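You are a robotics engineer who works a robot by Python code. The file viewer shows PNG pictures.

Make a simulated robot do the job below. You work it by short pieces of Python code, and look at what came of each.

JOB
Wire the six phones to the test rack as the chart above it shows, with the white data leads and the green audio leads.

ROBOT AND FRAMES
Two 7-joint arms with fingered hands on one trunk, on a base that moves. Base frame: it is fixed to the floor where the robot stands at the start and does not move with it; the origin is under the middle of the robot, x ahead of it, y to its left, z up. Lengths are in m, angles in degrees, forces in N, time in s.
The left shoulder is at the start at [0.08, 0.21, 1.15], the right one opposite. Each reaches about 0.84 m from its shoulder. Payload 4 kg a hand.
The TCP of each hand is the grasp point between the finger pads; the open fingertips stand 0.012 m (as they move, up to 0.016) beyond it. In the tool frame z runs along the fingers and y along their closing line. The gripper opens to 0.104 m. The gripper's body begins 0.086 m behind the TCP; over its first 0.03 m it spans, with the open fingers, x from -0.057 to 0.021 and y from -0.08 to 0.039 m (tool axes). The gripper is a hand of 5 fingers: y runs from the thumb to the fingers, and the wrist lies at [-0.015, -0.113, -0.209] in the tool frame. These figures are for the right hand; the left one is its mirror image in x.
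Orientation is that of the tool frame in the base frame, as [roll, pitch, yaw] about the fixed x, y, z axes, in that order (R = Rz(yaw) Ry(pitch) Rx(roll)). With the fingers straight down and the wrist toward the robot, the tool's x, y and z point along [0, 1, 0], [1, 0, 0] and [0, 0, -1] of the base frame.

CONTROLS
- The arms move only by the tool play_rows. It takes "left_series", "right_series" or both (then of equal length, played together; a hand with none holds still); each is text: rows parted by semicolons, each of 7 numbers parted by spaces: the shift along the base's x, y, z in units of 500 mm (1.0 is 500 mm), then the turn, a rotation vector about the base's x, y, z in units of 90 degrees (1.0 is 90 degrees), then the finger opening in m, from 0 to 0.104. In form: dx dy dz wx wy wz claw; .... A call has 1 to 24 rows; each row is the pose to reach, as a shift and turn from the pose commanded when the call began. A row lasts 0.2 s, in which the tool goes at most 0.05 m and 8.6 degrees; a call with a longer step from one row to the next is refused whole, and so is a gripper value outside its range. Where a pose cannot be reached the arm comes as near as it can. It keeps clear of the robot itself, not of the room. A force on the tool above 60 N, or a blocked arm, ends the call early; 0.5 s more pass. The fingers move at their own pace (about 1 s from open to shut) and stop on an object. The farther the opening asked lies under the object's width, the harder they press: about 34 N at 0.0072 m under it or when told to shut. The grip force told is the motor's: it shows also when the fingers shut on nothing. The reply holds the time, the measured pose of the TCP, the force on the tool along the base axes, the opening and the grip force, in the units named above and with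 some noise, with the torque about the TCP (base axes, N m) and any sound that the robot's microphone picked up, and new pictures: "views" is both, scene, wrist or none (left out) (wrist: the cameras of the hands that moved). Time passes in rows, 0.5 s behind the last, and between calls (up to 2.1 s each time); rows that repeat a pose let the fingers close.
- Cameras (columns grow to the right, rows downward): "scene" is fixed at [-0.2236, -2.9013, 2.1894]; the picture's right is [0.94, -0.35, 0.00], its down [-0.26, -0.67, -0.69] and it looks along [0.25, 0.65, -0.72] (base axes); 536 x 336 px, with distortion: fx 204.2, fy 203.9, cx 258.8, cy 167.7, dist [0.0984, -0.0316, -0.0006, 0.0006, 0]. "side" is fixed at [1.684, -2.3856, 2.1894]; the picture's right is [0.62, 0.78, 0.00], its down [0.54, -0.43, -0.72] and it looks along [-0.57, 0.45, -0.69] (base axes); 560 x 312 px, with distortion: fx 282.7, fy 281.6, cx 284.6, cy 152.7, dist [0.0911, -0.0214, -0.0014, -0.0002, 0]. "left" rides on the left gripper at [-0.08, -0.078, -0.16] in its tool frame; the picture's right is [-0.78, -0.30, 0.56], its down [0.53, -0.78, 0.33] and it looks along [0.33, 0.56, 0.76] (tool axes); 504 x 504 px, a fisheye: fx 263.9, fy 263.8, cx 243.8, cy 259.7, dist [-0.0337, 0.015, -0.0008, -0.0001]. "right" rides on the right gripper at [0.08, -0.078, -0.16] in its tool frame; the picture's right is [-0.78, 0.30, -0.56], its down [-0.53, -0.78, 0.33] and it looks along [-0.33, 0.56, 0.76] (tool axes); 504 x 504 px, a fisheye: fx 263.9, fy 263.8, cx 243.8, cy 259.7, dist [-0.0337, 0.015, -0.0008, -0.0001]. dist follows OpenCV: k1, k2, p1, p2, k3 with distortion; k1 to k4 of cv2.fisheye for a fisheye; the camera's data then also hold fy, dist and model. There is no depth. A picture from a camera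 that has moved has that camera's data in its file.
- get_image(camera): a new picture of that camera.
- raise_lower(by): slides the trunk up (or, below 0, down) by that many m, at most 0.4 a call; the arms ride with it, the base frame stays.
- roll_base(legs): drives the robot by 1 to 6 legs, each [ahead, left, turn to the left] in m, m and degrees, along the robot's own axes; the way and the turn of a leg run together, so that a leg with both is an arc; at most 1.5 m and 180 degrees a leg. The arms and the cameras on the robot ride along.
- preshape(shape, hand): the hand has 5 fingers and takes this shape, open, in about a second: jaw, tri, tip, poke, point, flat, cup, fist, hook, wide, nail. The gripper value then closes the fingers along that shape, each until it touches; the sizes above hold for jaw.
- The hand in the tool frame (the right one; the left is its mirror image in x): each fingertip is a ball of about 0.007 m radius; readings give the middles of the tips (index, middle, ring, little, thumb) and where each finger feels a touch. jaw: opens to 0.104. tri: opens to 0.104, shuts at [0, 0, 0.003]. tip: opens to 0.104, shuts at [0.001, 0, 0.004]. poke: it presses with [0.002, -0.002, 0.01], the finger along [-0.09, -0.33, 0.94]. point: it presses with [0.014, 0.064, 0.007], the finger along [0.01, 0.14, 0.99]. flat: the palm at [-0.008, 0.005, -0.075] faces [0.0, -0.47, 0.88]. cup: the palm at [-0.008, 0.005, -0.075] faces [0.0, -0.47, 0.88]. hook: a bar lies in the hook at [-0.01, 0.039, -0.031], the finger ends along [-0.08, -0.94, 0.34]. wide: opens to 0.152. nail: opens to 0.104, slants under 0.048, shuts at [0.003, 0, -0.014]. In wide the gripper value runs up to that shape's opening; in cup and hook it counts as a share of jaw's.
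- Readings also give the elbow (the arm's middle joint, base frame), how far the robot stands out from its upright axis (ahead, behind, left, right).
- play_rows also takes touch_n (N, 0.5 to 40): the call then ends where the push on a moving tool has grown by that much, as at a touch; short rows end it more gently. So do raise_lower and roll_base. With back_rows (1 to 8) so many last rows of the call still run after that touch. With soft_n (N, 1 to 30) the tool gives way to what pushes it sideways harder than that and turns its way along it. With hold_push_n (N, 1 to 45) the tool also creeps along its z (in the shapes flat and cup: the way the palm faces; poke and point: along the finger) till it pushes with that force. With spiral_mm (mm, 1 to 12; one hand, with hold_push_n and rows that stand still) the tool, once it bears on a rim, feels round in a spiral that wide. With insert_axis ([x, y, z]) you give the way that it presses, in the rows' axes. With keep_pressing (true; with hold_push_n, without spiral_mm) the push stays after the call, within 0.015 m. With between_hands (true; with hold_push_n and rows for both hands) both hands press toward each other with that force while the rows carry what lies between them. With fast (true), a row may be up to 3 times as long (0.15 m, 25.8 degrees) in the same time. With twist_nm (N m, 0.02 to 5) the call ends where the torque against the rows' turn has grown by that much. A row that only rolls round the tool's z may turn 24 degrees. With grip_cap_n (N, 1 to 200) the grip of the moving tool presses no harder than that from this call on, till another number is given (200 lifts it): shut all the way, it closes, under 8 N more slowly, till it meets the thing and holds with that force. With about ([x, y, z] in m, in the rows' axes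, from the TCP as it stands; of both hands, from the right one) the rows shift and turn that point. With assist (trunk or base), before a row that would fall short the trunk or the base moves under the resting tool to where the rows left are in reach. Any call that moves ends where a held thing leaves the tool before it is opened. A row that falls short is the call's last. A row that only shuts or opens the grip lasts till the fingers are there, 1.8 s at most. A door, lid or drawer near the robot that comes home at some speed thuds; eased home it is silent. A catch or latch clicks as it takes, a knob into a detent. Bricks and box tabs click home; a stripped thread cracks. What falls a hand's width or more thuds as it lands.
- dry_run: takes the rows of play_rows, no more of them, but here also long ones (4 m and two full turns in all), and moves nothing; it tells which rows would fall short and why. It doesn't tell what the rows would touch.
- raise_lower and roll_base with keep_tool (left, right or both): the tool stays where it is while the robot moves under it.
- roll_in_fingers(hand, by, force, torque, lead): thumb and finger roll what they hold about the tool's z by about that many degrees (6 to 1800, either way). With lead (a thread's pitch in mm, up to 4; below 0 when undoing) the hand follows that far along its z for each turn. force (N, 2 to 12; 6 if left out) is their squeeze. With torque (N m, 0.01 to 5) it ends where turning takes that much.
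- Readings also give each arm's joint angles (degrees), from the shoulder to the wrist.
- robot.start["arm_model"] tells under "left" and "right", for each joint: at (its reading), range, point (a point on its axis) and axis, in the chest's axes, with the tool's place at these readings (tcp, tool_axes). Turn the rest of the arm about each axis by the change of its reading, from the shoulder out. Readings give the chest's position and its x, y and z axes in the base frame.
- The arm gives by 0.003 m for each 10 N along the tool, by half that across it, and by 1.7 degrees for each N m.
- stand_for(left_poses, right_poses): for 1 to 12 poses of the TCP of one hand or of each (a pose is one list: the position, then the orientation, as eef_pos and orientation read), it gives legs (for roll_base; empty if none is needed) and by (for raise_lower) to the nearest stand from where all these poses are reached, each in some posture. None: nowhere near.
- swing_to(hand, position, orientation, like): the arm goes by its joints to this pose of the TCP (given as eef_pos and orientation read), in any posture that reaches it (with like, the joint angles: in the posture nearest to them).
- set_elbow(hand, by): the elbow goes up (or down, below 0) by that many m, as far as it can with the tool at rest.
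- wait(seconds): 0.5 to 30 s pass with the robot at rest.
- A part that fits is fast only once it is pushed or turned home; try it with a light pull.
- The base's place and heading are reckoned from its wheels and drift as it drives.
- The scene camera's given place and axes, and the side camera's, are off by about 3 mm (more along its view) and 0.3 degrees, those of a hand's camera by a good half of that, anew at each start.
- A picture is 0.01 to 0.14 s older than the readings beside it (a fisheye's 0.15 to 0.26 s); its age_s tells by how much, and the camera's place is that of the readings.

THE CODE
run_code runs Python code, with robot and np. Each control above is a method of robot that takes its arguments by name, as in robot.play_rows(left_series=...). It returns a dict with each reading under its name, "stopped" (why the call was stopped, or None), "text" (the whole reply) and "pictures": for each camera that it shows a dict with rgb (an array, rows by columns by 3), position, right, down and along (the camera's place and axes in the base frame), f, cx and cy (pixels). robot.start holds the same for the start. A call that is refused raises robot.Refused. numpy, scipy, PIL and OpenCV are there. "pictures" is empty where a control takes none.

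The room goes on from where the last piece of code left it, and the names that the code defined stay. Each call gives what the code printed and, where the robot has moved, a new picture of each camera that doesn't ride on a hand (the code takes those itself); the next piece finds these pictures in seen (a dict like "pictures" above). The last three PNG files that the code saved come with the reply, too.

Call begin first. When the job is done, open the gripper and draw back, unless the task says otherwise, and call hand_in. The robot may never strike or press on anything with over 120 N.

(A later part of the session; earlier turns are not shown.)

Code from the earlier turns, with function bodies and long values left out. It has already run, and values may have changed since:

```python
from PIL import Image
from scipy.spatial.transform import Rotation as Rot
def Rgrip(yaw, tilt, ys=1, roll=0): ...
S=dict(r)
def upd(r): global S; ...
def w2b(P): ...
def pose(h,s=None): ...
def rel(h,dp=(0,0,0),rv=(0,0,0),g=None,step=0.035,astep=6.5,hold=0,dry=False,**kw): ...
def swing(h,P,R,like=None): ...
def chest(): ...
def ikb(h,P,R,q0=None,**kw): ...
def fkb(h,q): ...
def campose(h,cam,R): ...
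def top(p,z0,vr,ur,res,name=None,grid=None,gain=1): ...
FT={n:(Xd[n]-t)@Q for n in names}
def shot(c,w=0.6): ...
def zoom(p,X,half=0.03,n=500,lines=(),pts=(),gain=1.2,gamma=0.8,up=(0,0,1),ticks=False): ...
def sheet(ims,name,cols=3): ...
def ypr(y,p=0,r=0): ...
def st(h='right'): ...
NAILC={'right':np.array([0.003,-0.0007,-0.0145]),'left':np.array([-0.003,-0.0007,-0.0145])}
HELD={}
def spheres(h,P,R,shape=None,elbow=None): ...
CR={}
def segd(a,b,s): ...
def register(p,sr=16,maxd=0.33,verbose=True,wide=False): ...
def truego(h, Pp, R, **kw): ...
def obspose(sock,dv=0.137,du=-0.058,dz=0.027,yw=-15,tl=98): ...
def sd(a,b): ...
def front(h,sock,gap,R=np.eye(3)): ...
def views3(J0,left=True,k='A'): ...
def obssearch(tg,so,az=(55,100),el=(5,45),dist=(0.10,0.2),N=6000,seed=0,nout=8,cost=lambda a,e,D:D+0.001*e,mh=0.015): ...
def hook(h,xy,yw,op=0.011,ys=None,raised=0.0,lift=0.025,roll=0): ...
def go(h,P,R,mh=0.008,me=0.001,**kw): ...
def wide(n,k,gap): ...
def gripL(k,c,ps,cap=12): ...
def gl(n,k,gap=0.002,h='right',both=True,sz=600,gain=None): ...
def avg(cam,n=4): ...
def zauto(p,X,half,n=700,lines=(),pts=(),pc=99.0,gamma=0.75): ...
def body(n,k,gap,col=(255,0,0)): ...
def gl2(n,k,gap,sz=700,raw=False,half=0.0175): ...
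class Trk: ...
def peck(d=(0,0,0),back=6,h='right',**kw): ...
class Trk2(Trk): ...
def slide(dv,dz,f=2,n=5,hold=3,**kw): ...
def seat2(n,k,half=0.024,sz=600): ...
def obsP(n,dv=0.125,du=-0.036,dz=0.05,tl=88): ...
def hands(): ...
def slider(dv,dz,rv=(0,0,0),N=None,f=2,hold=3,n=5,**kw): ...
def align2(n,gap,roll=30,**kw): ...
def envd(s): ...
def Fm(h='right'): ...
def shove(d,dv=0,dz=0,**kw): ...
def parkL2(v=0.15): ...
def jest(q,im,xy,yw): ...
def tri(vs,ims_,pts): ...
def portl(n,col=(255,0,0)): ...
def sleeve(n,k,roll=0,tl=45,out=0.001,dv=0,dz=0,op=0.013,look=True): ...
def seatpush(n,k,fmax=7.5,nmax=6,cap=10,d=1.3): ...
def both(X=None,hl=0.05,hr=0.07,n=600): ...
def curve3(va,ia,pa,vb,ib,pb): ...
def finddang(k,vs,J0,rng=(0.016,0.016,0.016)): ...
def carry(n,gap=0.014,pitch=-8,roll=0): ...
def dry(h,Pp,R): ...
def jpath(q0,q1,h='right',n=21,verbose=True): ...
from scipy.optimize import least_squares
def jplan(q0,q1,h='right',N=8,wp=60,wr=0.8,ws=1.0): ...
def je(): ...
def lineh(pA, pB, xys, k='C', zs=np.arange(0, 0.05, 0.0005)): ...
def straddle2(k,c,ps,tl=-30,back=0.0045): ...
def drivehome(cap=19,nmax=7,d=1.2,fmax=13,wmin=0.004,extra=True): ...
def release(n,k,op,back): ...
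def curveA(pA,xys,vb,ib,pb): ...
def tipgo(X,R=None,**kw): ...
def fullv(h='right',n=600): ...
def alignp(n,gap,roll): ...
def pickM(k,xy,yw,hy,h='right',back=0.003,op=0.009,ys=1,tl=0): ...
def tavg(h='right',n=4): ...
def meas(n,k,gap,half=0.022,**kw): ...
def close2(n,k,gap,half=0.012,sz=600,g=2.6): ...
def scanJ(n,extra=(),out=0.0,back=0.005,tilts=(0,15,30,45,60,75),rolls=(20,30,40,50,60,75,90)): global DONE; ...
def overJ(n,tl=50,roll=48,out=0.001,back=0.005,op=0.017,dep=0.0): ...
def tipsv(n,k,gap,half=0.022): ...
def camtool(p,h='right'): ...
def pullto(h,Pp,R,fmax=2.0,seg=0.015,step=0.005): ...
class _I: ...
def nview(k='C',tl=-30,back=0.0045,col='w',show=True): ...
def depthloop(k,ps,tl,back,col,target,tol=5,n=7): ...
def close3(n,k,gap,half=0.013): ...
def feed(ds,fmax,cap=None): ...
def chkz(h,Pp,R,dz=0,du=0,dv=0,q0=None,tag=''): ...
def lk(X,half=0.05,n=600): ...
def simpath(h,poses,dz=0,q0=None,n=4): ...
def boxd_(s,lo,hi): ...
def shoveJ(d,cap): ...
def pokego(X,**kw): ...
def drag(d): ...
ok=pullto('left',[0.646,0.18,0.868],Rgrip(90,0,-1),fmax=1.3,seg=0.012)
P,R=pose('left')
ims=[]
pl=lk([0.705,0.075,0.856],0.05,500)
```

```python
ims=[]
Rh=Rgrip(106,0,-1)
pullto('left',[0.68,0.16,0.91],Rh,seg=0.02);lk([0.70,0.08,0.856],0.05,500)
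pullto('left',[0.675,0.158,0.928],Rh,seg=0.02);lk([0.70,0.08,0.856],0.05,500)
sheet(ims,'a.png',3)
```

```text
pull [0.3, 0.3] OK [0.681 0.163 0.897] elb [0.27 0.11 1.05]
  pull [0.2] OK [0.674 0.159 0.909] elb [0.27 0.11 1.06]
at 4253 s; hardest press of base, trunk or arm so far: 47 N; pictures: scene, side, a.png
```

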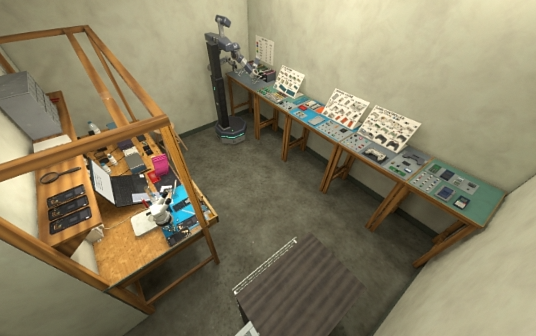

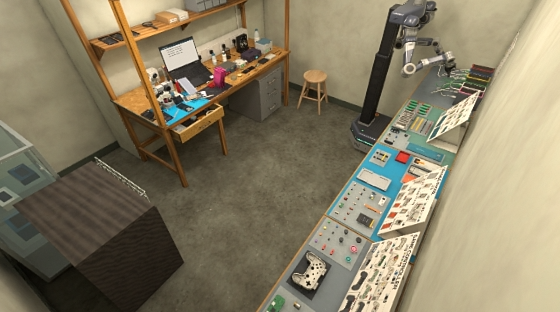

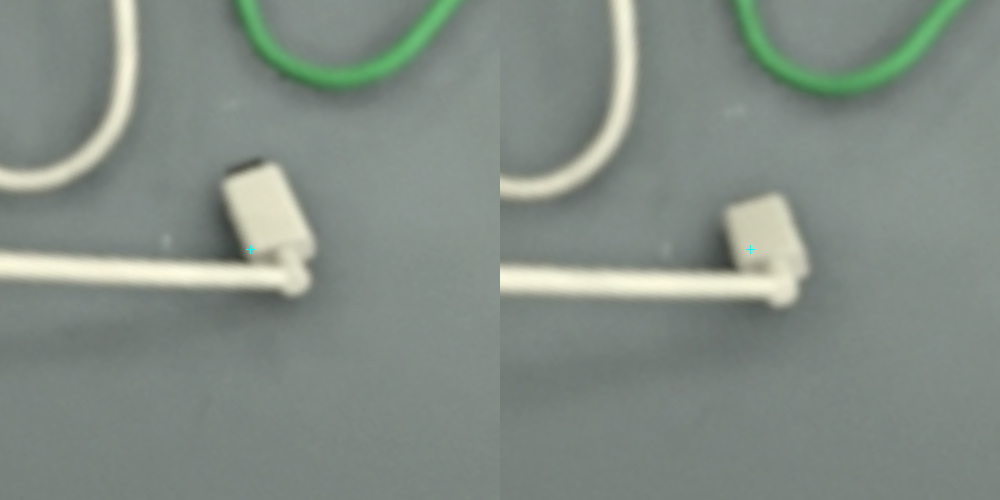

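```python
ims=[]
pullto('left',[0.674,0.171,0.927],Rh,seg=0.02);lk([0.70,0.085,0.86],0.05,500)
pullto('left',[0.676,0.174,0.945],Rh,seg=0.02);lk([0.70,0.09,0.865],0.05,500)
pullto('left',[0.678,0.174,0.97],Rh,seg=0.03);lk([0.69,0.10,0.885],0.05,500)
sheet(ims,'a.png',3)
```

```text
pull [0.4] OK [0.671 0.175 0.913] elb [0.26 0.11 1.06]
  pull [0.4] OK [0.675 0.177 0.928] elb [0.28 0.11 1.05]
  pull [0.4] OK [0.677 0.176 0.956] elb [0.29 0.1  1.05]
at 4259 s; hardest press of base, trunk or arm so far: 47 N; pictures: scene, side, a.png
```

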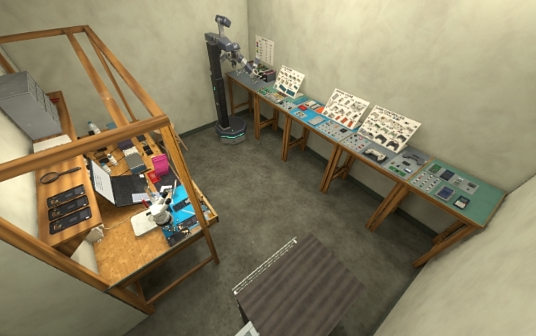

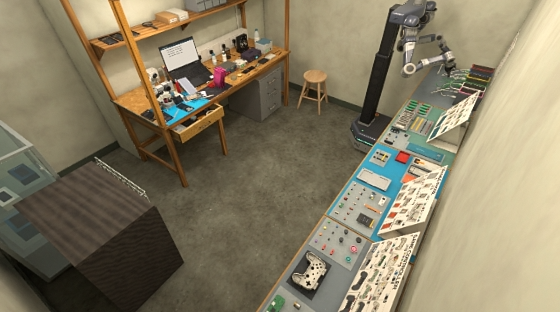

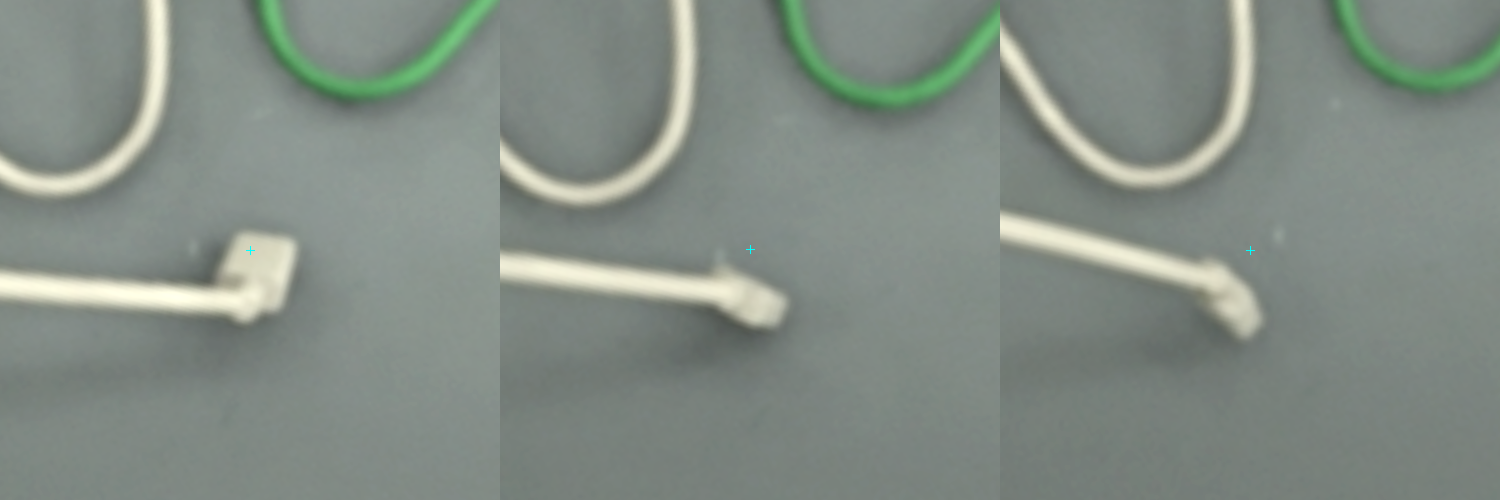

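```python
ims=[]
pullto('left',[0.685,0.15,1.01],Rgrip(120,0,-1),seg=0.02)
truego('right',[0.76,-0.12,1.02],Rgrip(15,25,1))
pl=register(shot('left',1.2),verbose=False);pr=register(shot('right'),verbose=False)
X=np.array([0.695,0.08,0.935])
ims.append(zoom(pl,X,0.05,600,up=(1,0,0),pts=[X]));ims.append(zoom(pr,X,0.05,600,pts=[X]))
sheet(ims,'a.png',2)
o=[Image.fromarray(p['rgb']).resize((800,800),Image.LANCZOS) for p in (pl,pr)];sheet(o,'b.png',2);print(S['left_joint angles'],S['right_joint angles'])
```

```text
pull [0.3, 0.5, 0.3] OK [0.683 0.153 0.992] elb [0.33 0.1  1.03]
[-11.7, -13.8, 17.3, 133.8, -12.0, -87.3, 24.3] [38.7, 48.5, -81.6, 102.3, 66.5, -63.7, -61.4]
at 4266 s; hardest press of base, trunk or arm so far: 47 N; pictures: scene, side, a.png, b.png
```

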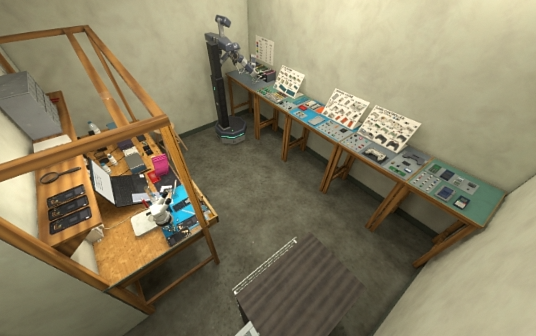

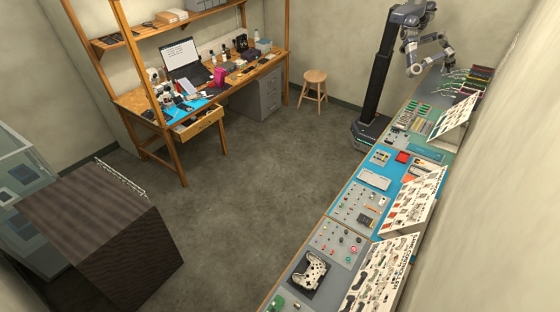

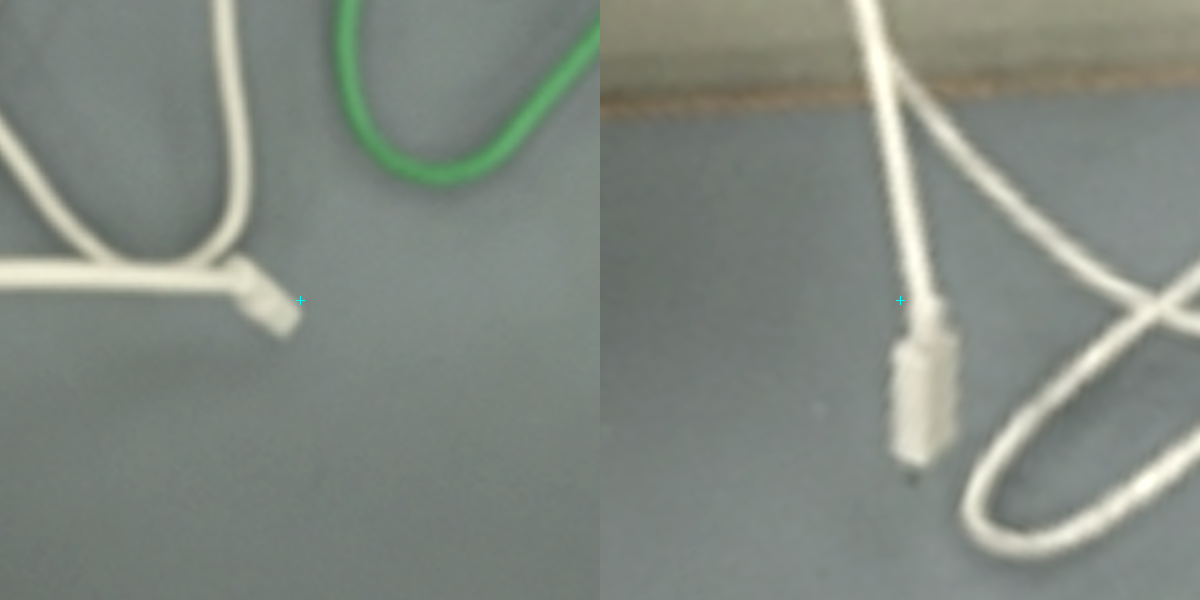

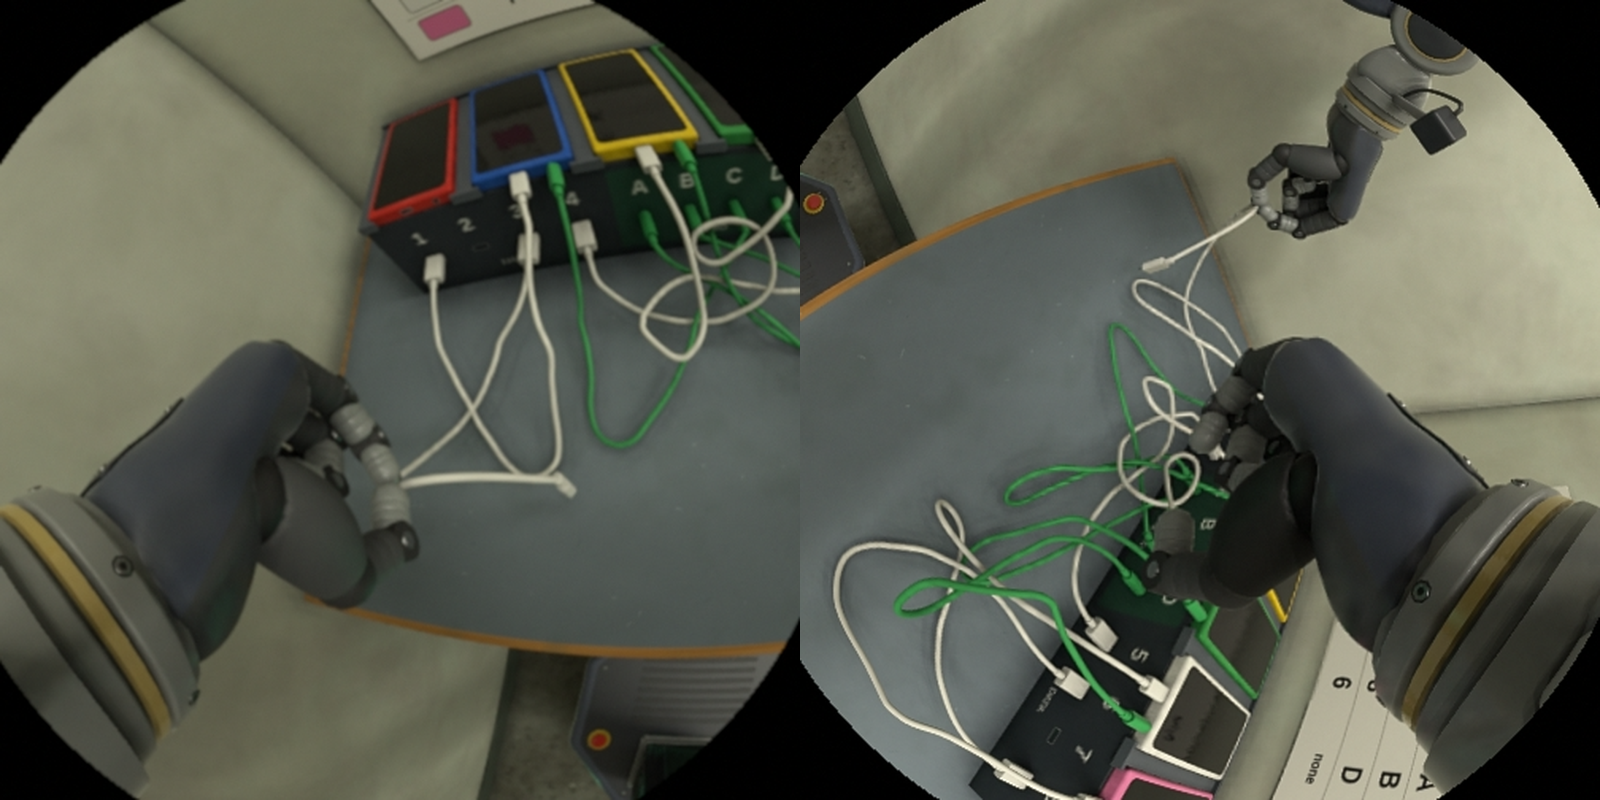

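```python
X=tri([pl,pr],ims,[(248,280),(326,302)]);print(X)
ims=[]
vs=views3(X,left=False)
c,ps=finddang('C',vs,X,(.008,.008,.01))
sheet(ims,'a.png',2);print(S['right_joint angles'])
chkz('right',c+[0,0,0.0045],Rgrip(ps,-30,1))
```

```text
[0.7005 0.0903 0.928 ]
goto err [0.0013 0.0044 0.0002]
  reg [False, False]
  search [(66.6, -30), (66.1, -45), (50.0, -60), (49.6, -15)]
  dang [0.7015 0.0934 0.9057] psi -41.8 axis [ 0.01  -0.007 -1.   ] inl 83 / 112
[2.9, 26.7, -61.8, 87.6, 28.6, -62.9, 0.1]
 right e 0.0 m 66 [-11.  31. -51.  69.  48. -49.   9.] elb [ 0.55 -0.32  1.06] {}
at 4272 s; hardest press of base, trunk or arm so far: 47 N; pictures: scene, side, a.png
```

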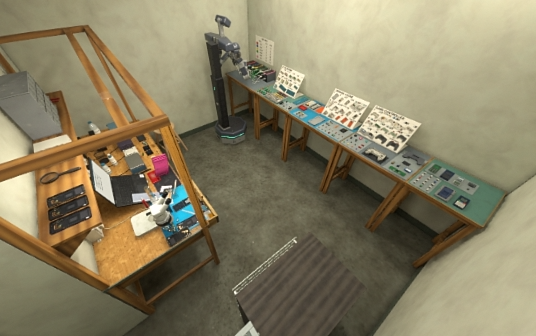

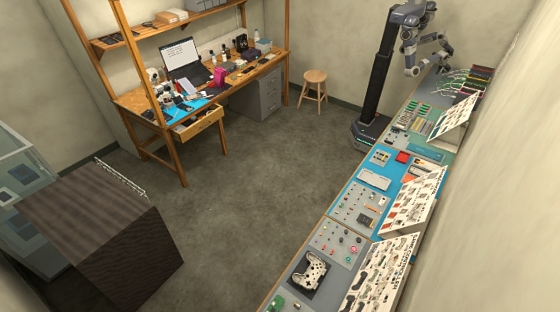

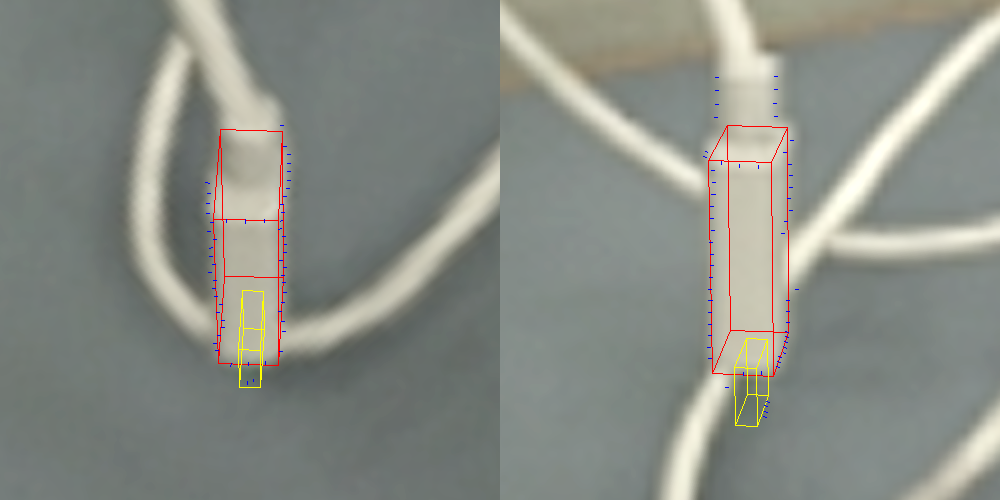

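```python
ims=[]
ps=-42.0
p=straddle2('C',c,ps,back=0.0052)
rel('right',-ypr(ps)[:,0]*0.0036,step=0.002,hold=2)
print(depthloop('C',ps,-30,0.0045,'w',286))
pl=shot('left');ims.append(zoom(pl,c+[0,0,0.008],0.025,600,up=(1,0,0),gain=1.1))
sheet(ims,'a.png',3)
```

```text
p [0.7004 0.0947 0.8978] F [-0.  -0.3  0.2] w 0.0173 gf 0.0 tips [0.0027, 0.0159, -0.0141] [0.0018, -0.0165, -0.0151] touch None
  hands 0.045
  plug x 290 100
True
at 4279 s; hardest press of base, trunk or arm so far: 47 N; pictures: scene, side, a.png
```

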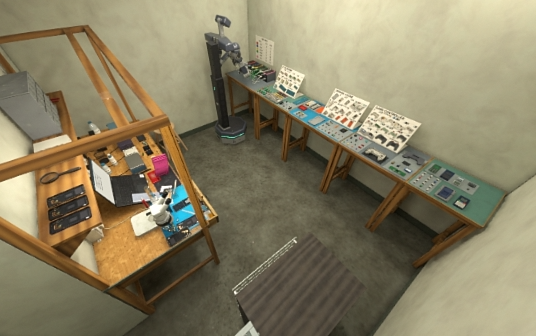

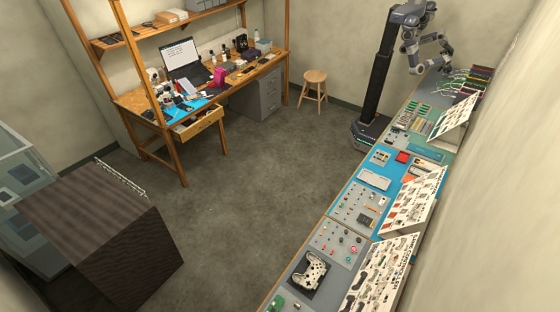

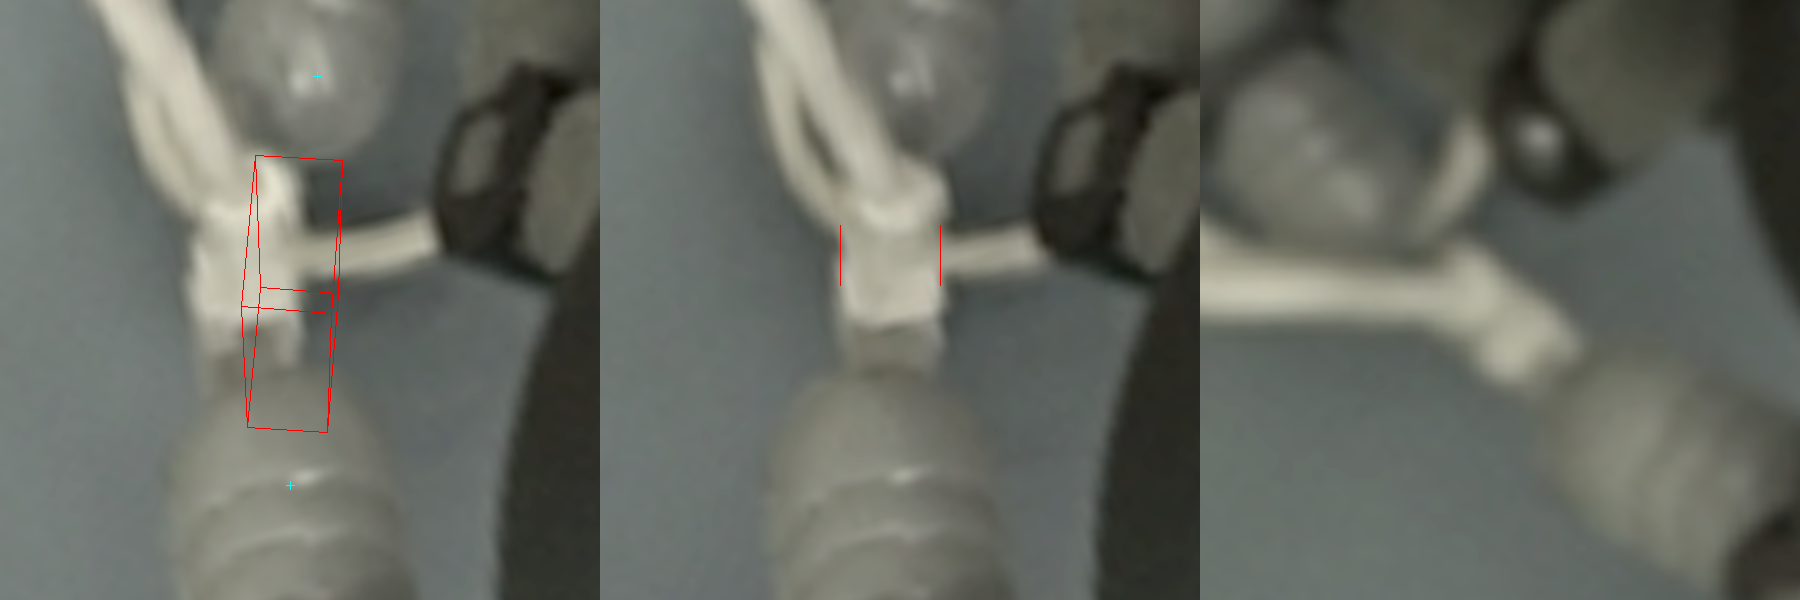

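```python
ims=[]
gripL('C',c,ps,10)
nview('C',-30,0.0045,'w');st()
pl=shot('left');ims.append(zoom(pl,c+[0,0,0.008],0.025,600,up=(1,0,0),gain=1.1))
sheet(ims,'a.png',3)
```

```text
p [0.6974 0.0977 0.8965] F [-0.1  0.1 -0. ] w 0.0086 gf 4.9 tips [0.0037, 0.011, -0.0136] [0.003, -0.0122, -0.0158] touch [[0.0032, 0.0051, -0.0126], None, None, None, [0.0015, -0.0068, -0.0138]]
  p [0.6974 0.0977 0.8966] F [-0.2  0.   0. ] w 0.0077 gf 9.8 tips [0.0027, 0.0102, -0.0136] [0.0027, -0.0131, -0.0148] touch [[0.0009, 0.0052, -0.0107], None, None, None, [0.0013, -0.0067, -0.0109]]
  in tool [ 1.1 -0.7 -9.8]
  plug x 292 100
  p [0.6974 0.0977 0.8966] F [0.2 0.1 0. ] w 0.0078 gf 10.3 tips [0.0027, 0.0102, -0.0136] [0.0027, -0.0131, -0.0148] touch [[0.0012, 0.0055, -0.0108], None, None, None, [0.0007, -0.0074, -0.0113]]
at 4283 s; hardest press of base, trunk or arm so far: 47 N; pictures: scene, side, a.png
```

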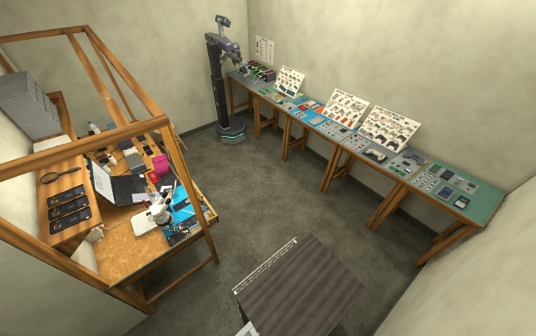

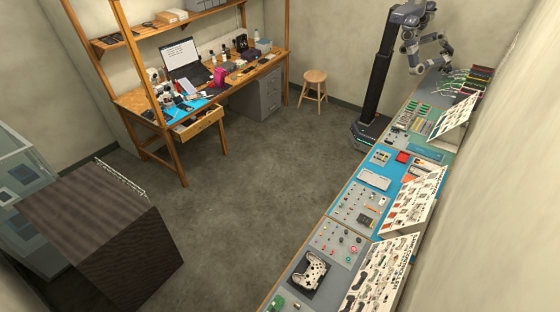

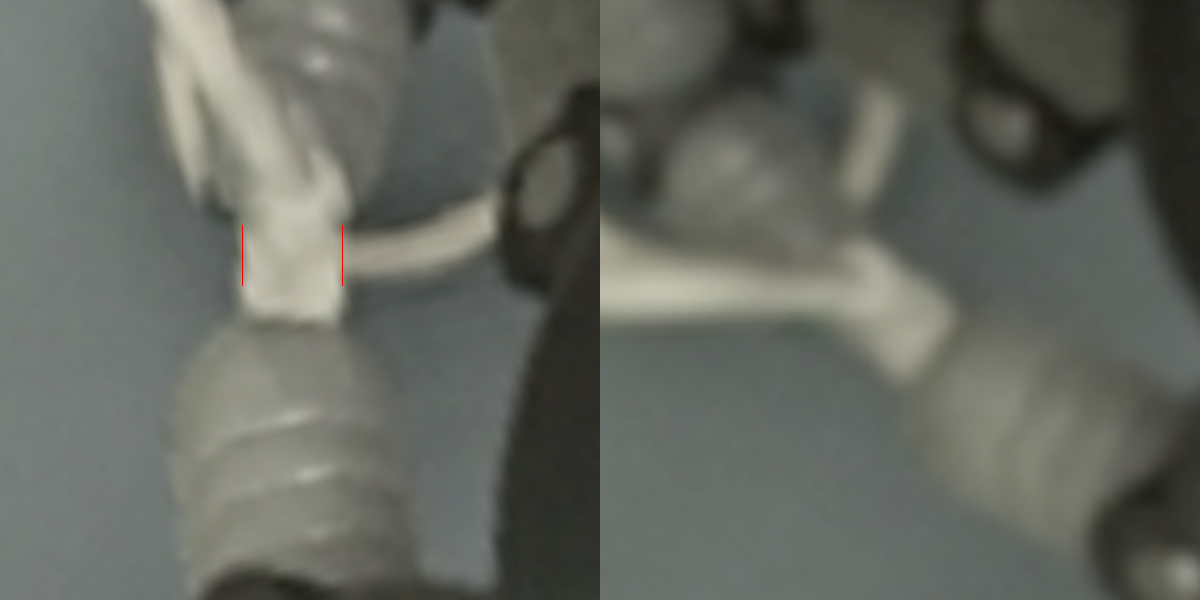

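```python
ims=[]
rel('left',g=0.05,hold=3);st('left')
Pl_,Rl_=pose('left');go('left',Pl_+[0.005,0.0,0.05],Rl_,step=0.015);st('left');st()
pl=shot('left',0.6);pr=shot('right',0.5)
ims.append(Image.fromarray(pl['rgb']).resize((700,700),Image.LANCZOS));ims.append(Image.fromarray(pr['rgb']).resize((700,700),Image.LANCZOS))
sheet(ims,'a.png',2)
n='redC';print(FT[n])
P4,R4=front('right',n,-0.006,ypr(0,8,0));so=spheres('right',P4,R4)
for dz in (0,-0.05,-0.10): chkz('right',P4+R4@NAILC['right'],R4,dz=dz)
for dv,du,dz,yw,tl in [(0.10,-0.036,0.05,10,88),(0.09,-0.03,0.05,15,88),(0.08,-0.03,0.04,20,85),(0.10,-0.03,0.06,20,80),(0.075,-0.03,0.115,-15,56),(0.06,-0.03,0.10,0,56),(0.05,-0.03,0.11,-15,56),(0.08,-0.03,0.08,10,65)]:
    Pl,Rl=obspose(n,dv=dv,du=du,dz=dz,yw=yw,tl=tl);q,e,m,pts=ikb('left',Pl+[0,0,0.1],Rl,[33,41,-15,70,92,-73,-157]);pts=pts-[0,0,0.1];s=spheres('left',Pl,Rl,elbow=pts[3]);i=np.argmax(s[:,1]+s[:,3])
    cam=FT[n]+[du,dv,dz];d=(FT[n]+[-0.012,0,0]-cam);d/=np.linalg.norm(d);ang=np.degrees(np.arccos(d@(Rl@CR['left'][:,2])))
    print((dv,du,dz,yw,tl),'e',round(e,3),'m',round(m),'elb',pts[3].round(2),'left wall',round(0.338-s[i,1]-s[i,3],3),i,'back',round((1.06-s[:,0]-s[:,3]).min(),3),'hands',round(sd(s,so),3),'offaxis',round(ang),{k:round(float(v),3) for k,v in envd(s).items() if v<0.02})
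```

```text
p [0.6835 0.151  0.9913] F [0.2 0.1 0. ] w 0.0499 gf 0.0 tips [-0.0009, 0.0321, -0.0114] [-0.0011, -0.0329, -0.0131] touch None
  p [0.6886 0.1503 1.0424] F [ 0.4 -0.8  0. ] w 0.0499 gf 0.1 tips [-0.0009, 0.0321, -0.0114] [-0.0011, -0.0329, -0.0131] touch None
  p [0.6976 0.0977 0.8965] F [-0.7 -0.1 -0.5] w 0.0078 gf 9.4 tips [0.0027, 0.0102, -0.0136] [0.0027, -0.0131, -0.0148] touch [[0.0013, 0.0054, -0.0104], None, None, None, [0.0009, -0.0063, -0.0102]]
[0.9077 0.1947 0.9619]
 right e 0.0 m 22 [-40.  62. -64.  24.   8. -21. -11.] elb [ 0.62 -0.18  1.17] {'rack': 0.005}
 right e 0.0 m 32 [-36.  64. -64.  34.  14. -29. -17.] elb [ 0.64 -0.2   1.13] {'rack': 0.005}
 right e 0.0 m 39 [-33.  67. -64.  41.  19. -36. -21.] elb [ 0.65 -0.2   1.09] {'rack': 0.005}
(0.1, -0.036, 0.05, 10, 88) e 0.0 m 19 elb [0.56 0.22 0.99] left wall -0.025 82 back 0.016 hands 0.038 offaxis 66 {'wall': -0.025}
(0.09, -0.03, 0.05, 15, 88) e 0.0 m 23 elb [0.56 0.22 0.99] left wall -0.011 82 back 0.003 hands 0.031 offaxis 73 {'wall': -0.011}
(0.08, -0.03, 0.04, 20, 85) e 0.0 m 31 elb [0.56 0.23 0.99] left wall 0.002 82 back -0.005 hands 0.018 offaxis 73 {'wall': -0.005}
(0.1, -0.03, 0.06, 20, 80) e 0.0 m 37 elb [0.57 0.24 1.01] left wall -0.021 82 back -0.01 hands 0.044 offaxis 75 {'wall': -0.021}
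(0.075, -0.03, 0.115, -15, 56) e 0.0 m 35 elb [0.62 0.26 1.08] left wall -0.004 82 back 0.028 hands 0.029 offaxis 52 {'wall': -0.004}
(0.06, -0.03, 0.1, 0, 56) e 0.0 m 47 elb [0.61 0.25 1.06] left wall 0.006 82 back 0.009 hands 0.011 offaxis 58 {'wall': 0.006}
(0.05, -0.03, 0.11, -15, 56) e 0.0 m 38 elb [0.62 0.25 1.07] left wall 0.021 82 back 0.028 hands 0.008 offaxis 58 {}
(0.08, -0.03, 0.08, 10, 65) e 0.0 m 46 elb [0.6  0.25 1.04] left wall -0.012 82 back -0.006 hands 0.026 offaxis 64 {'wall': -0.012}
at 4288 s; hardest press of base, trunk or arm so far: 47 N; pictures: scene, side, a.png
```

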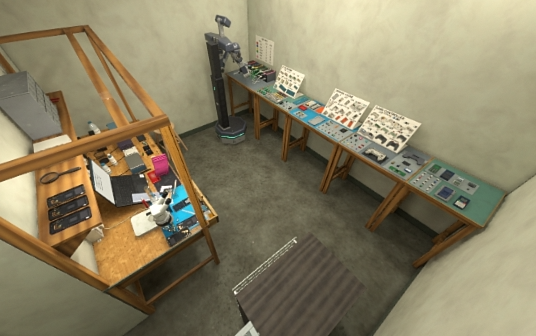

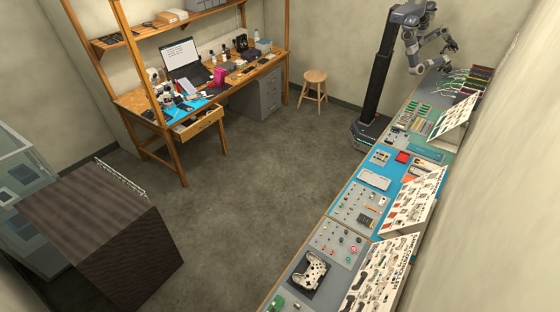

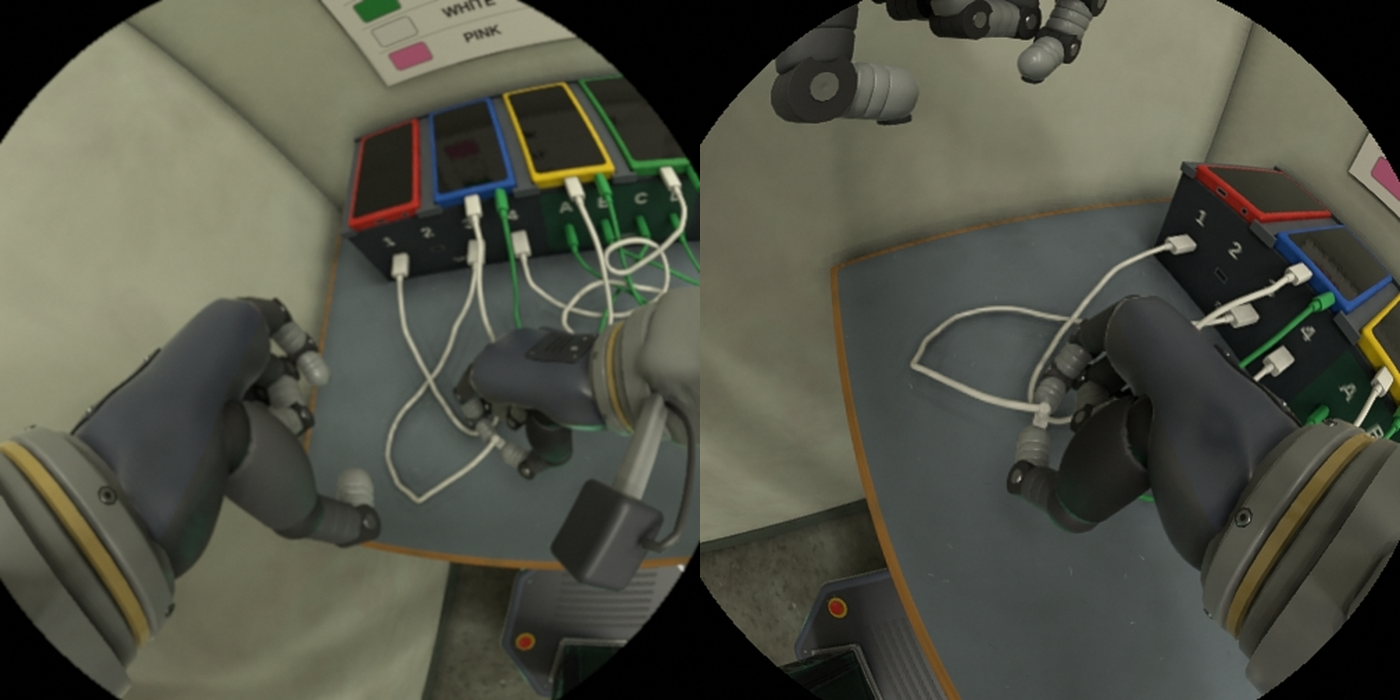

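```python
q=simpath('left',[([0.72,0.16,1.05],Rgrip(95,10,-1)),([0.77,0.16,1.06],Rgrip(60,25,-1)),([0.83,0.16,1.08],Rgrip(30,45,-1)),([0.90,0.16,1.11],Rgrip(0,75,-1))])
for P,R in [([0.72,0.16,1.05],Rgrip(95,10,-1)),([0.77,0.16,1.06],Rgrip(60,25,-1)),([0.83,0.16,1.08],Rgrip(30,45,-1)),([0.90,0.16,1.11],Rgrip(0,75,-1))]:
    go('left',np.array(P),R,g=0.0,grip_cap_n=5)
rel('right',[0,0,0.04],step=0.015);st()
r=upd(robot.raise_lower(by=-0.09,keep_tool='both'));print(r['stopped'],chest()[0],w2b(S['left_elbow']).round(2),S['left_joint angles']);st()
out=obssearch(FT[n]+[-0.008,0,0],so,az=(55,90),el=(8,45),dist=(0.09,0.18),N=12000,nout=10,mh=0.02)
```

```text
[0.72 0.16 1.05] e 0.0 m 11 [ -14.    8.   28.  132.   -6. -101.  -16.] elb [0.44 0.07 1.02] {}
[0.77 0.16 1.06] e 0.0 m 16 [ -3.  12.  23. 126.   9. -96. -53.] elb [0.46 0.08 1.02] {}
[0.83 0.16 1.08] e 0.0 m 22 [ 27.  13.  -3. 119.  32. -85. -87.] elb [0.46 0.11 1.02] {}
[0.9  0.16 1.11] e 0.0 m 31 [  58.   21.  -30.   97.   77.  -71. -138.] elb [0.46 0.17 1.03] {'wall': 0.023}
  p [0.7003 0.0968 0.9387] F [-0.1  0.3 -0.5] w 0.0073 gf 10.0 tips [0.0027, 0.0102, -0.0136] [0.0027, -0.0131, -0.0148] touch [[0.0012, 0.0053, -0.0112], None, None, None, [0.0013, -0.0074, -0.0123]]
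None [ 0.3349 -0.1183  1.2297] [0.56 0.11 0.97] [14.5, 32.3, 25.1, 103.2, 60.1, -93.9, -129.3]
  p [0.6988 0.096  0.9388] F [0.8 0.8 0. ] w 0.0072 gf 10.2 tips [0.0037, 0.0098, -0.0127] [0.0027, -0.0131, -0.0148] touch [[0.0009, 0.0044, -0.0096], None, None, None, [0.0025, -0.0071, -0.0127]]
5 candidates
az 60 el 36 D 0.120 dh 0.023 cam [0.851 0.279 1.033] uv [302.  69.] z [ 0.95  0.14 -0.27] y [ 0.07 -0.96 -0.26] q [  40.   46.  -24.   71.   66.  -62. -140.] m 32
az 56 el 36 D 0.121 dh 0.021 cam [0.845 0.276 1.034] uv [295. 134.] z [ 0.81  0.13 -0.57] y [ 0.01 -0.98 -0.21] q [  37.   51.  -23.   62.   60.  -73. -128.] m 42
az 61 el 38 D 0.120 dh 0.021 cam [0.854 0.278 1.035] uv [279. 111.] z [ 0.87  0.14 -0.47] y [-0.03 -0.94 -0.33] q [  38.   51.  -27.   64.   60.  -70. -134.] m 38
az 59 el 45 D 0.139 dh 0.026 cam [0.848 0.279 1.06 ] uv [348. 173.] z [ 0.85 -0.17 -0.5 ] y [-0.35 -0.89 -0.29] q [  42.   54.  -32.   66.   76.  -83. -142.] m 30
az 60 el 43 D 0.169 dh 0.040 cam [0.838 0.302 1.076] uv [228.  57.] z [ 0.9   0.36 -0.26] y [ 0.16 -0.82 -0.56] q [  45.   51.  -35.   75.   49.  -63. -130.] m 42
at 4299 s; hardest press of base, trunk or arm so far: 47 N; pictures: scene, side
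```

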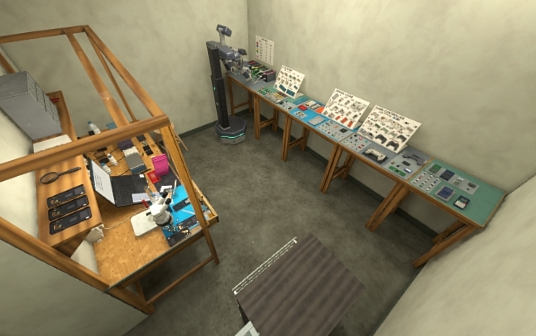

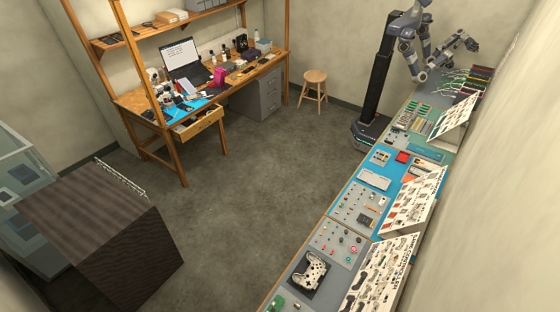

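```python
rg=np.random.default_rng(1);tg=FT[n]+[-0.006,0,0];C=[]
P0_,R0_=front('right',n,0.001,ypr(0,5,0));so0=spheres('right',P0_,R0_)
for i in range(60000):
    du,dv,dz=rg.uniform(-0.06,-0.02),rg.uniform(0.075,0.115),rg.uniform(0.02,0.08);yw,tl,ro=rg.uniform(-15,25),rg.uniform(60,110),rg.uniform(0,50)
    R=Rgrip(yw,tl,-1,ro);cam=FT[n]+[du,dv,dz];P=campose('left',cam,R);d=tg-cam;D=np.linalg.norm(d);d/=D
    w=P+R@[0.015,-0.113,-0.209]
    if w[1]>0.286: continue
    ang=np.degrees(np.arccos(d@(R@CR['left'][:,2])))
    if ang>49: continue
    s=spheres('left',P,R);ev=envd(s)
    if min(ev.values())<0.011: continue
    dh=sd(s,so)
    if dh<0.016 or segd(cam+d*0.04,tg,s[:-5])<0.012: continue
    vis=segd(cam,FT[n]+[-0.003,0,0],so0)
    C.append((np.degrees(np.arctan2(dz,np.hypot(du+0.006,dv))),np.degrees(np.arctan2(dv,-(du+0.006))),vis,dh,ev['wall'],ang,(du,dv,dz,yw,tl,ro),P,R))
print(len(C))
C.sort(key=lambda a:a[0]*0.3-a[1]*0.4-min(a[2],0.004)*1000-min(a[3],0.03)*300)
for a in C[:14]:
    q,e,m,pts=ikb('left',a[7],a[8],[40,46,-24,71,66,-62,-140]);print('el %.0f az %.0f vis %.4f dh %.3f wall %.3f off %.0f'%a[:6],np.round(a[6],3),'m',round(m),q.round(),pts[3].round(2))
```

```text
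763
el 33 az 81 vis 0.0105 dh 0.029 wall 0.013 off 45 [-0.021  0.1    0.065 -6.571 74.397 26.274] m 19 [  46.   56.  -45.   61.   81.  -58. -153.] [0.58 0.27 1.05]
el 34 az 81 vis 0.0106 dh 0.028 wall 0.013 off 45 [-0.023  0.108  0.075 -5.056 75.974 34.571] m 19 [  50.   58.  -54.   64.   80.  -53. -153.] [0.57 0.29 1.06]
el 31 az 80 vis 0.0100 dh 0.025 wall 0.014 off 40 [ -0.021   0.084   0.052 -12.078  67.257  16.153] m 22 [  41.   56.  -38.   55.   84.  -66. -150.] [0.59 0.25 1.05]
el 36 az 80 vis 0.0105 dh 0.030 wall 0.014 off 41 [ -0.021   0.085   0.062 -11.356  65.833  21.377] m 24 [  43.   57.  -44.   57.   81.  -63. -148.] [0.59 0.26 1.06]
el 38 az 81 vis 0.0109 dh 0.036 wall 0.013 off 41 [ -0.022   0.1     0.078 -11.939  65.053  23.69 ] m 24 [  44.   60.  -45.   57.   81.  -65. -148.] [0.59 0.27 1.07]
el 32 az 79 vis 0.0100 dh 0.025 wall 0.015 off 44 [-0.027  0.109  0.068 -4.505 74.998 30.669] m 20 [  49.   57.  -50.   63.   80.  -55. -152.] [0.57 0.28 1.05]
el 39 az 81 vis 0.0110 dh 0.035 wall 0.015 off 41 [ -0.021   0.093   0.076 -12.74   65.447  24.21 ] m 24 [  44.   59.  -46.   58.   81.  -65. -148.] [0.59 0.27 1.06]
el 34 az 82 vis 0.0107 dh 0.024 wall 0.016 off 48 [-0.021  0.105  0.072 -3.442 84.14  32.858] m 11 [  50.   54.  -49.   67.   83.  -52. -161.] [0.56 0.28 1.04]
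el 36 az 82 vis 0.0109 dh 0.026 wall 0.019 off 48 [-0.02   0.101  0.073 -6.295 83.326 30.422] m 10 [  48.   54.  -45.   66.   84.  -56. -162.] [0.56 0.27 1.04]
el 36 az 78 vis 0.0102 dh 0.035 wall 0.013 off 42 [-0.026  0.096  0.07  -7.987 64.703 21.225] m 28 [  44.   58.  -44.   57.   79.  -63. -144.] [0.59 0.27 1.06]
el 37 az 80 vis 0.0107 dh 0.029 wall 0.013 off 49 [-0.023  0.099  0.077 -7.413 84.015 26.766] m 10 [  47.   52.  -41.   67.   85.  -60. -162.] [0.57 0.26 1.03]
el 37 az 79 vis 0.0105 dh 0.031 wall 0.017 off 40 [ -0.024   0.092   0.071 -12.935  67.604  22.433] m 22 [  44.   57.  -44.   59.   83.  -65. -150.] [0.59 0.27 1.06]
el 39 az 80 vis 0.0109 dh 0.031 wall 0.017 off 42 [ -0.02    0.085   0.07  -13.433  68.201  23.711] m 22 [  44.   57.  -45.   59.   82.  -64. -150.] [0.59 0.27 1.06]
el 33 az 80 vis 0.0102 dh 0.024 wall 0.012 off 41 [-0.026  0.108  0.07  -9.598 72.593 28.935] m 18 [  48.   57.  -48.   62.   82.  -60. -154.] [0.57 0.28 1.05]
at 4299 s; hardest press of base, trunk or arm so far: 47 N; pictures: none, as the robot has not moved
```

```python
Rl=Rgrip(-12,68,-1,16);Pl=campose('left',FT[n]+[-0.027,0.083,0.054],Rl);print(Pl)
q=simpath('left',[(Pl+[-0.02,-0.005,0.035],Rl),(Pl,Rl)],n=6)
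go('left',Pl+[-0.02,-0.005,0.035],Rl);print(w2b(S['left_elbow']).round(2),S['left_joint angles'])
go('left',Pl+[0,-0.002,0.012],Rl,step=0.01,hold=1);print(w2b(S['left_elbow']).round(2),S['left_joint angles']);st('left')
k,ct,Rt_=HELD['right']
P1,R1=front('right',n,0.12,ypr(0,45,0));P2,R2=front('right',n,0.06,ypr(0,0,0));P3,R3=front('right',n,0.012)
q=simpath('right',[(pose('right')[0]+[0,0,0.045],pose('right')[1]),(P1+[0,-0.07,0.035],R1),(P2+[0,-0.02,0.02],R2),(P3,R3)],n=8)
```

```text
[1.0387 0.1635 1.0081]
[1.019 0.158 1.043] e 0.0 m 30 [  48.   57.  -46.   66.   87.  -66. -142.] elb [0.57 0.28 1.05] {'wall': 0.005}
[1.039 0.163 1.008] e 0.0 m 22 [  44.   56.  -43.   58.   87.  -64. -150.] elb [0.58 0.26 1.05] {'rack': 0.023, 'wall': 0.008}
[0.63 0.15 1.02] [17.4, 49.2, 13.3, 68.1, 48.6, -90.0, -150.5]
[0.63 0.15 1.02] [17.8, 50.5, 13.0, 59.7, 48.9, -85.5, -156.5]
  p [1.0403 0.1613 1.0192] F [-0.4  0.3 -0.3] w 0.0 gf 5.2 tips [-0.0045, 0.0027, -0.0136] [-0.0034, -0.0077, -0.0149] touch None
[0.698 0.096 0.982] e 0.0 m 51 [ -3.  56. -67.  87.  58. -61.  37.] elb [ 0.65 -0.34  1.06] {}
[0.773 0.125 0.988] e 0.0 m 52 [-17.  70. -66.  68.  58. -63. -18.] elb [ 0.68 -0.27  1.12] {'hand': -0.005}
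[0.839 0.175 0.978] e 0.0 m 53 [-30.  54. -58.  64.  -6. -48. -16.] elb [ 0.62 -0.23  1.04] {'hand': -0.023}
[0.887 0.195 0.958] e 0.0 m 44 [-38.  56. -45.  46.  -8. -36. -22.] elb [ 0.61 -0.2   1.05] {'rack': 0.023, 'hand': -0.019}
at 4302 s; hardest press of base, trunk or arm so far: 47 N; pictures: scene, side
```

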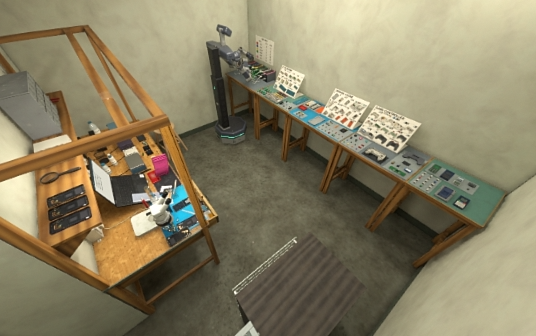

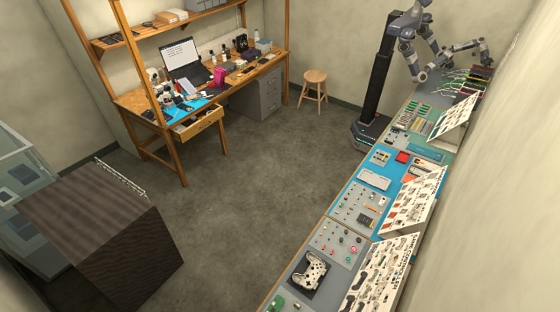

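```python
def ikfix(h,P,R,q0,j,val):
    idx=[i for i in range(7) if i!=j]
    def f(x):
        q=np.array(q0,float);q[idx]=x;q[j]=val;a=fkb(h,q);return np.r_[(a[0]-P)*100,Rot.from_matrix(a[1]@R.T).as_rotvec()*20]
    x=least_squares(f,np.array(q0,float)[idx]).x;q=np.array(q0,float);q[idx]=x;q[j]=val;return q
Pc,Rc=pose('left');q=np.array(S['left_joint angles'],float);Q_=[]
print(np.linalg.norm(fkb('left',q)[0]-Pc))
path=[(P1+[0,-0.09,0.035],R1),(P2+[0,-0.04,0.015],R2),(P2+[0.02,0,0.005],R2),(P3,R3),(P4,R4)]
for val in (5,-3,-11,-19,-27,-35,-43):
    q=ikfix('left',Pc,Rc,q,2,val);pts=fkb('left',q)[2];s=spheres('left',Pc,Rc,elbow=pts[3]);Q_.append(q)
    print(val,q.round(),pts[3].round(3),'wall',round(envd(s)['wall'],3),[round(sd(s,spheres('right',P,R)),3) for P,R in path])
```

```text
0.005127835127131989
5 [  22.   51.    5.   58.   54.  -83. -155.] [0.623 0.164 1.025] wall 0.013 [np.float64(0.022), np.float64(0.002), np.float64(-0.005), np.float64(0.014), np.float64(0.025)]
-3 [  26.   51.   -3.   58.   60.  -80. -154.] [0.616 0.181 1.025] wall 0.013 [np.float64(0.034), np.float64(0.01), np.float64(-0.0), np.float64(0.018), np.float64(0.028)]
-11 [  30.   51.  -11.   58.   65.  -77. -152.] [0.609 0.197 1.026] wall 0.013 [np.float64(0.044), np.float64(0.019), np.float64(0.006), np.float64(0.022), np.float64(0.028)]
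-19 [  34.   52.  -19.   58.   70.  -75. -151.] [0.603 0.214 1.03 ] wall 0.013 [np.float64(0.054), np.float64(0.026), np.float64(0.012), np.float64(0.026), np.float64(0.028)]
-27 [  37.   53.  -27.   58.   76.  -71. -150.] [0.597 0.23  1.036] wall 0.013 [np.float64(0.064), np.float64(0.035), np.float64(0.018), np.float64(0.031), np.float64(0.028)]
-35 [  41.   55.  -35.   58.   81.  -68. -149.] [0.591 0.247 1.044] wall 0.013 [np.float64(0.074), np.float64(0.043), np.float64(0.024), np.float64(0.037), np.float64(0.028)]
-43 [  44.   57.  -43.   58.   87.  -65. -149.] [0.586 0.263 1.054] wall 0.013 [np.float64(0.084), np.float64(0.052), np.float64(0.03), np.float64(0.038), np.float64(0.028)]
at 4302 s; hardest press of base, trunk or arm so far: 47 N; pictures: none, as the robot has not moved
```

```python
for q in Q_[:5]+[0.5*(Q_[4]+Q_[5])]:
    r=swing('left',Pc,Rc,q);print(r['stopped'],S['left_joint angles'],w2b(S['left_elbow']).round(3),(pose('left')[0]-Pc).round(3),Fm('left').round(1))
    if r['stopped'] or w2b(S['left_elbow'])[1]>0.245: break
q=simpath('right',[(pose('right')[0]+[0,0,0.045],pose('right')[1])]+path[:4],n=8)
```

```text
None [21.2, 50.3, 6.1, 59.5, 53.4, -83.4, -154.7] [0.619 0.158 1.022] [ 0.001 -0.    -0.001] [ 0.4 -0.4  0.2]
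None [25.0, 50.2, -1.4, 59.5, 58.3, -81.0, -152.9] [0.615 0.177 1.022] [ 0.001  0.    -0.   ] [-0.9 -0.5  0.3]
None [28.7, 50.3, -8.6, 59.7, 62.9, -78.6, -151.6] [0.608 0.193 1.02 ] [ 0. -0.  0.] [-0.1  0.4  0. ]
None [33.1, 51.1, -17.8, 59.7, 68.7, -75.2, -150.0] [0.602 0.209 1.024] [ 0.001 -0.     0.   ] [ 0.6  0.6 -0.1]
None [38.9, 53.1, -30.1, 59.7, 77.0, -70.5, -148.4] [0.593 0.237 1.034] [-0.  0.  0.] [-0.3  0.4  0.1]
None [38.9, 53.1, -30.0, 59.7, 77.0, -70.5, -148.4] [0.593 0.237 1.034] [-0.     0.     0.001] [-0.6 -0.6  0. ]
[0.698 0.096 0.982] e 0.0 m 51 [ -2.  56. -67.  87.  59. -61.  37.] elb [ 0.65 -0.34  1.06] {}
[0.773 0.105 0.988] e 0.0 m 51 [-12.  69. -68.  73.  59. -64. -18.] elb [ 0.68 -0.29  1.12] {}
[0.839 0.155 0.973] e 0.0 m 52 [-26.  51. -58.  69.  -6. -49. -17.] elb [ 0.62 -0.25  1.03] {}
[0.859 0.195 0.963] e 0.0 m 51 [-38.  53. -45.  53. -10. -41. -21.] elb [ 0.6  -0.2   1.04] {'hand': 0.02}
[0.887 0.195 0.958] e 0.0 m 45 [-38.  55. -42.  47.  -9. -36. -24.] elb [ 0.6  -0.2   1.05] {'rack': 0.023, 'hand': 0.021}
at 4308 s; hardest press of base, trunk or arm so far: 47 N; pictures: scene, side
```

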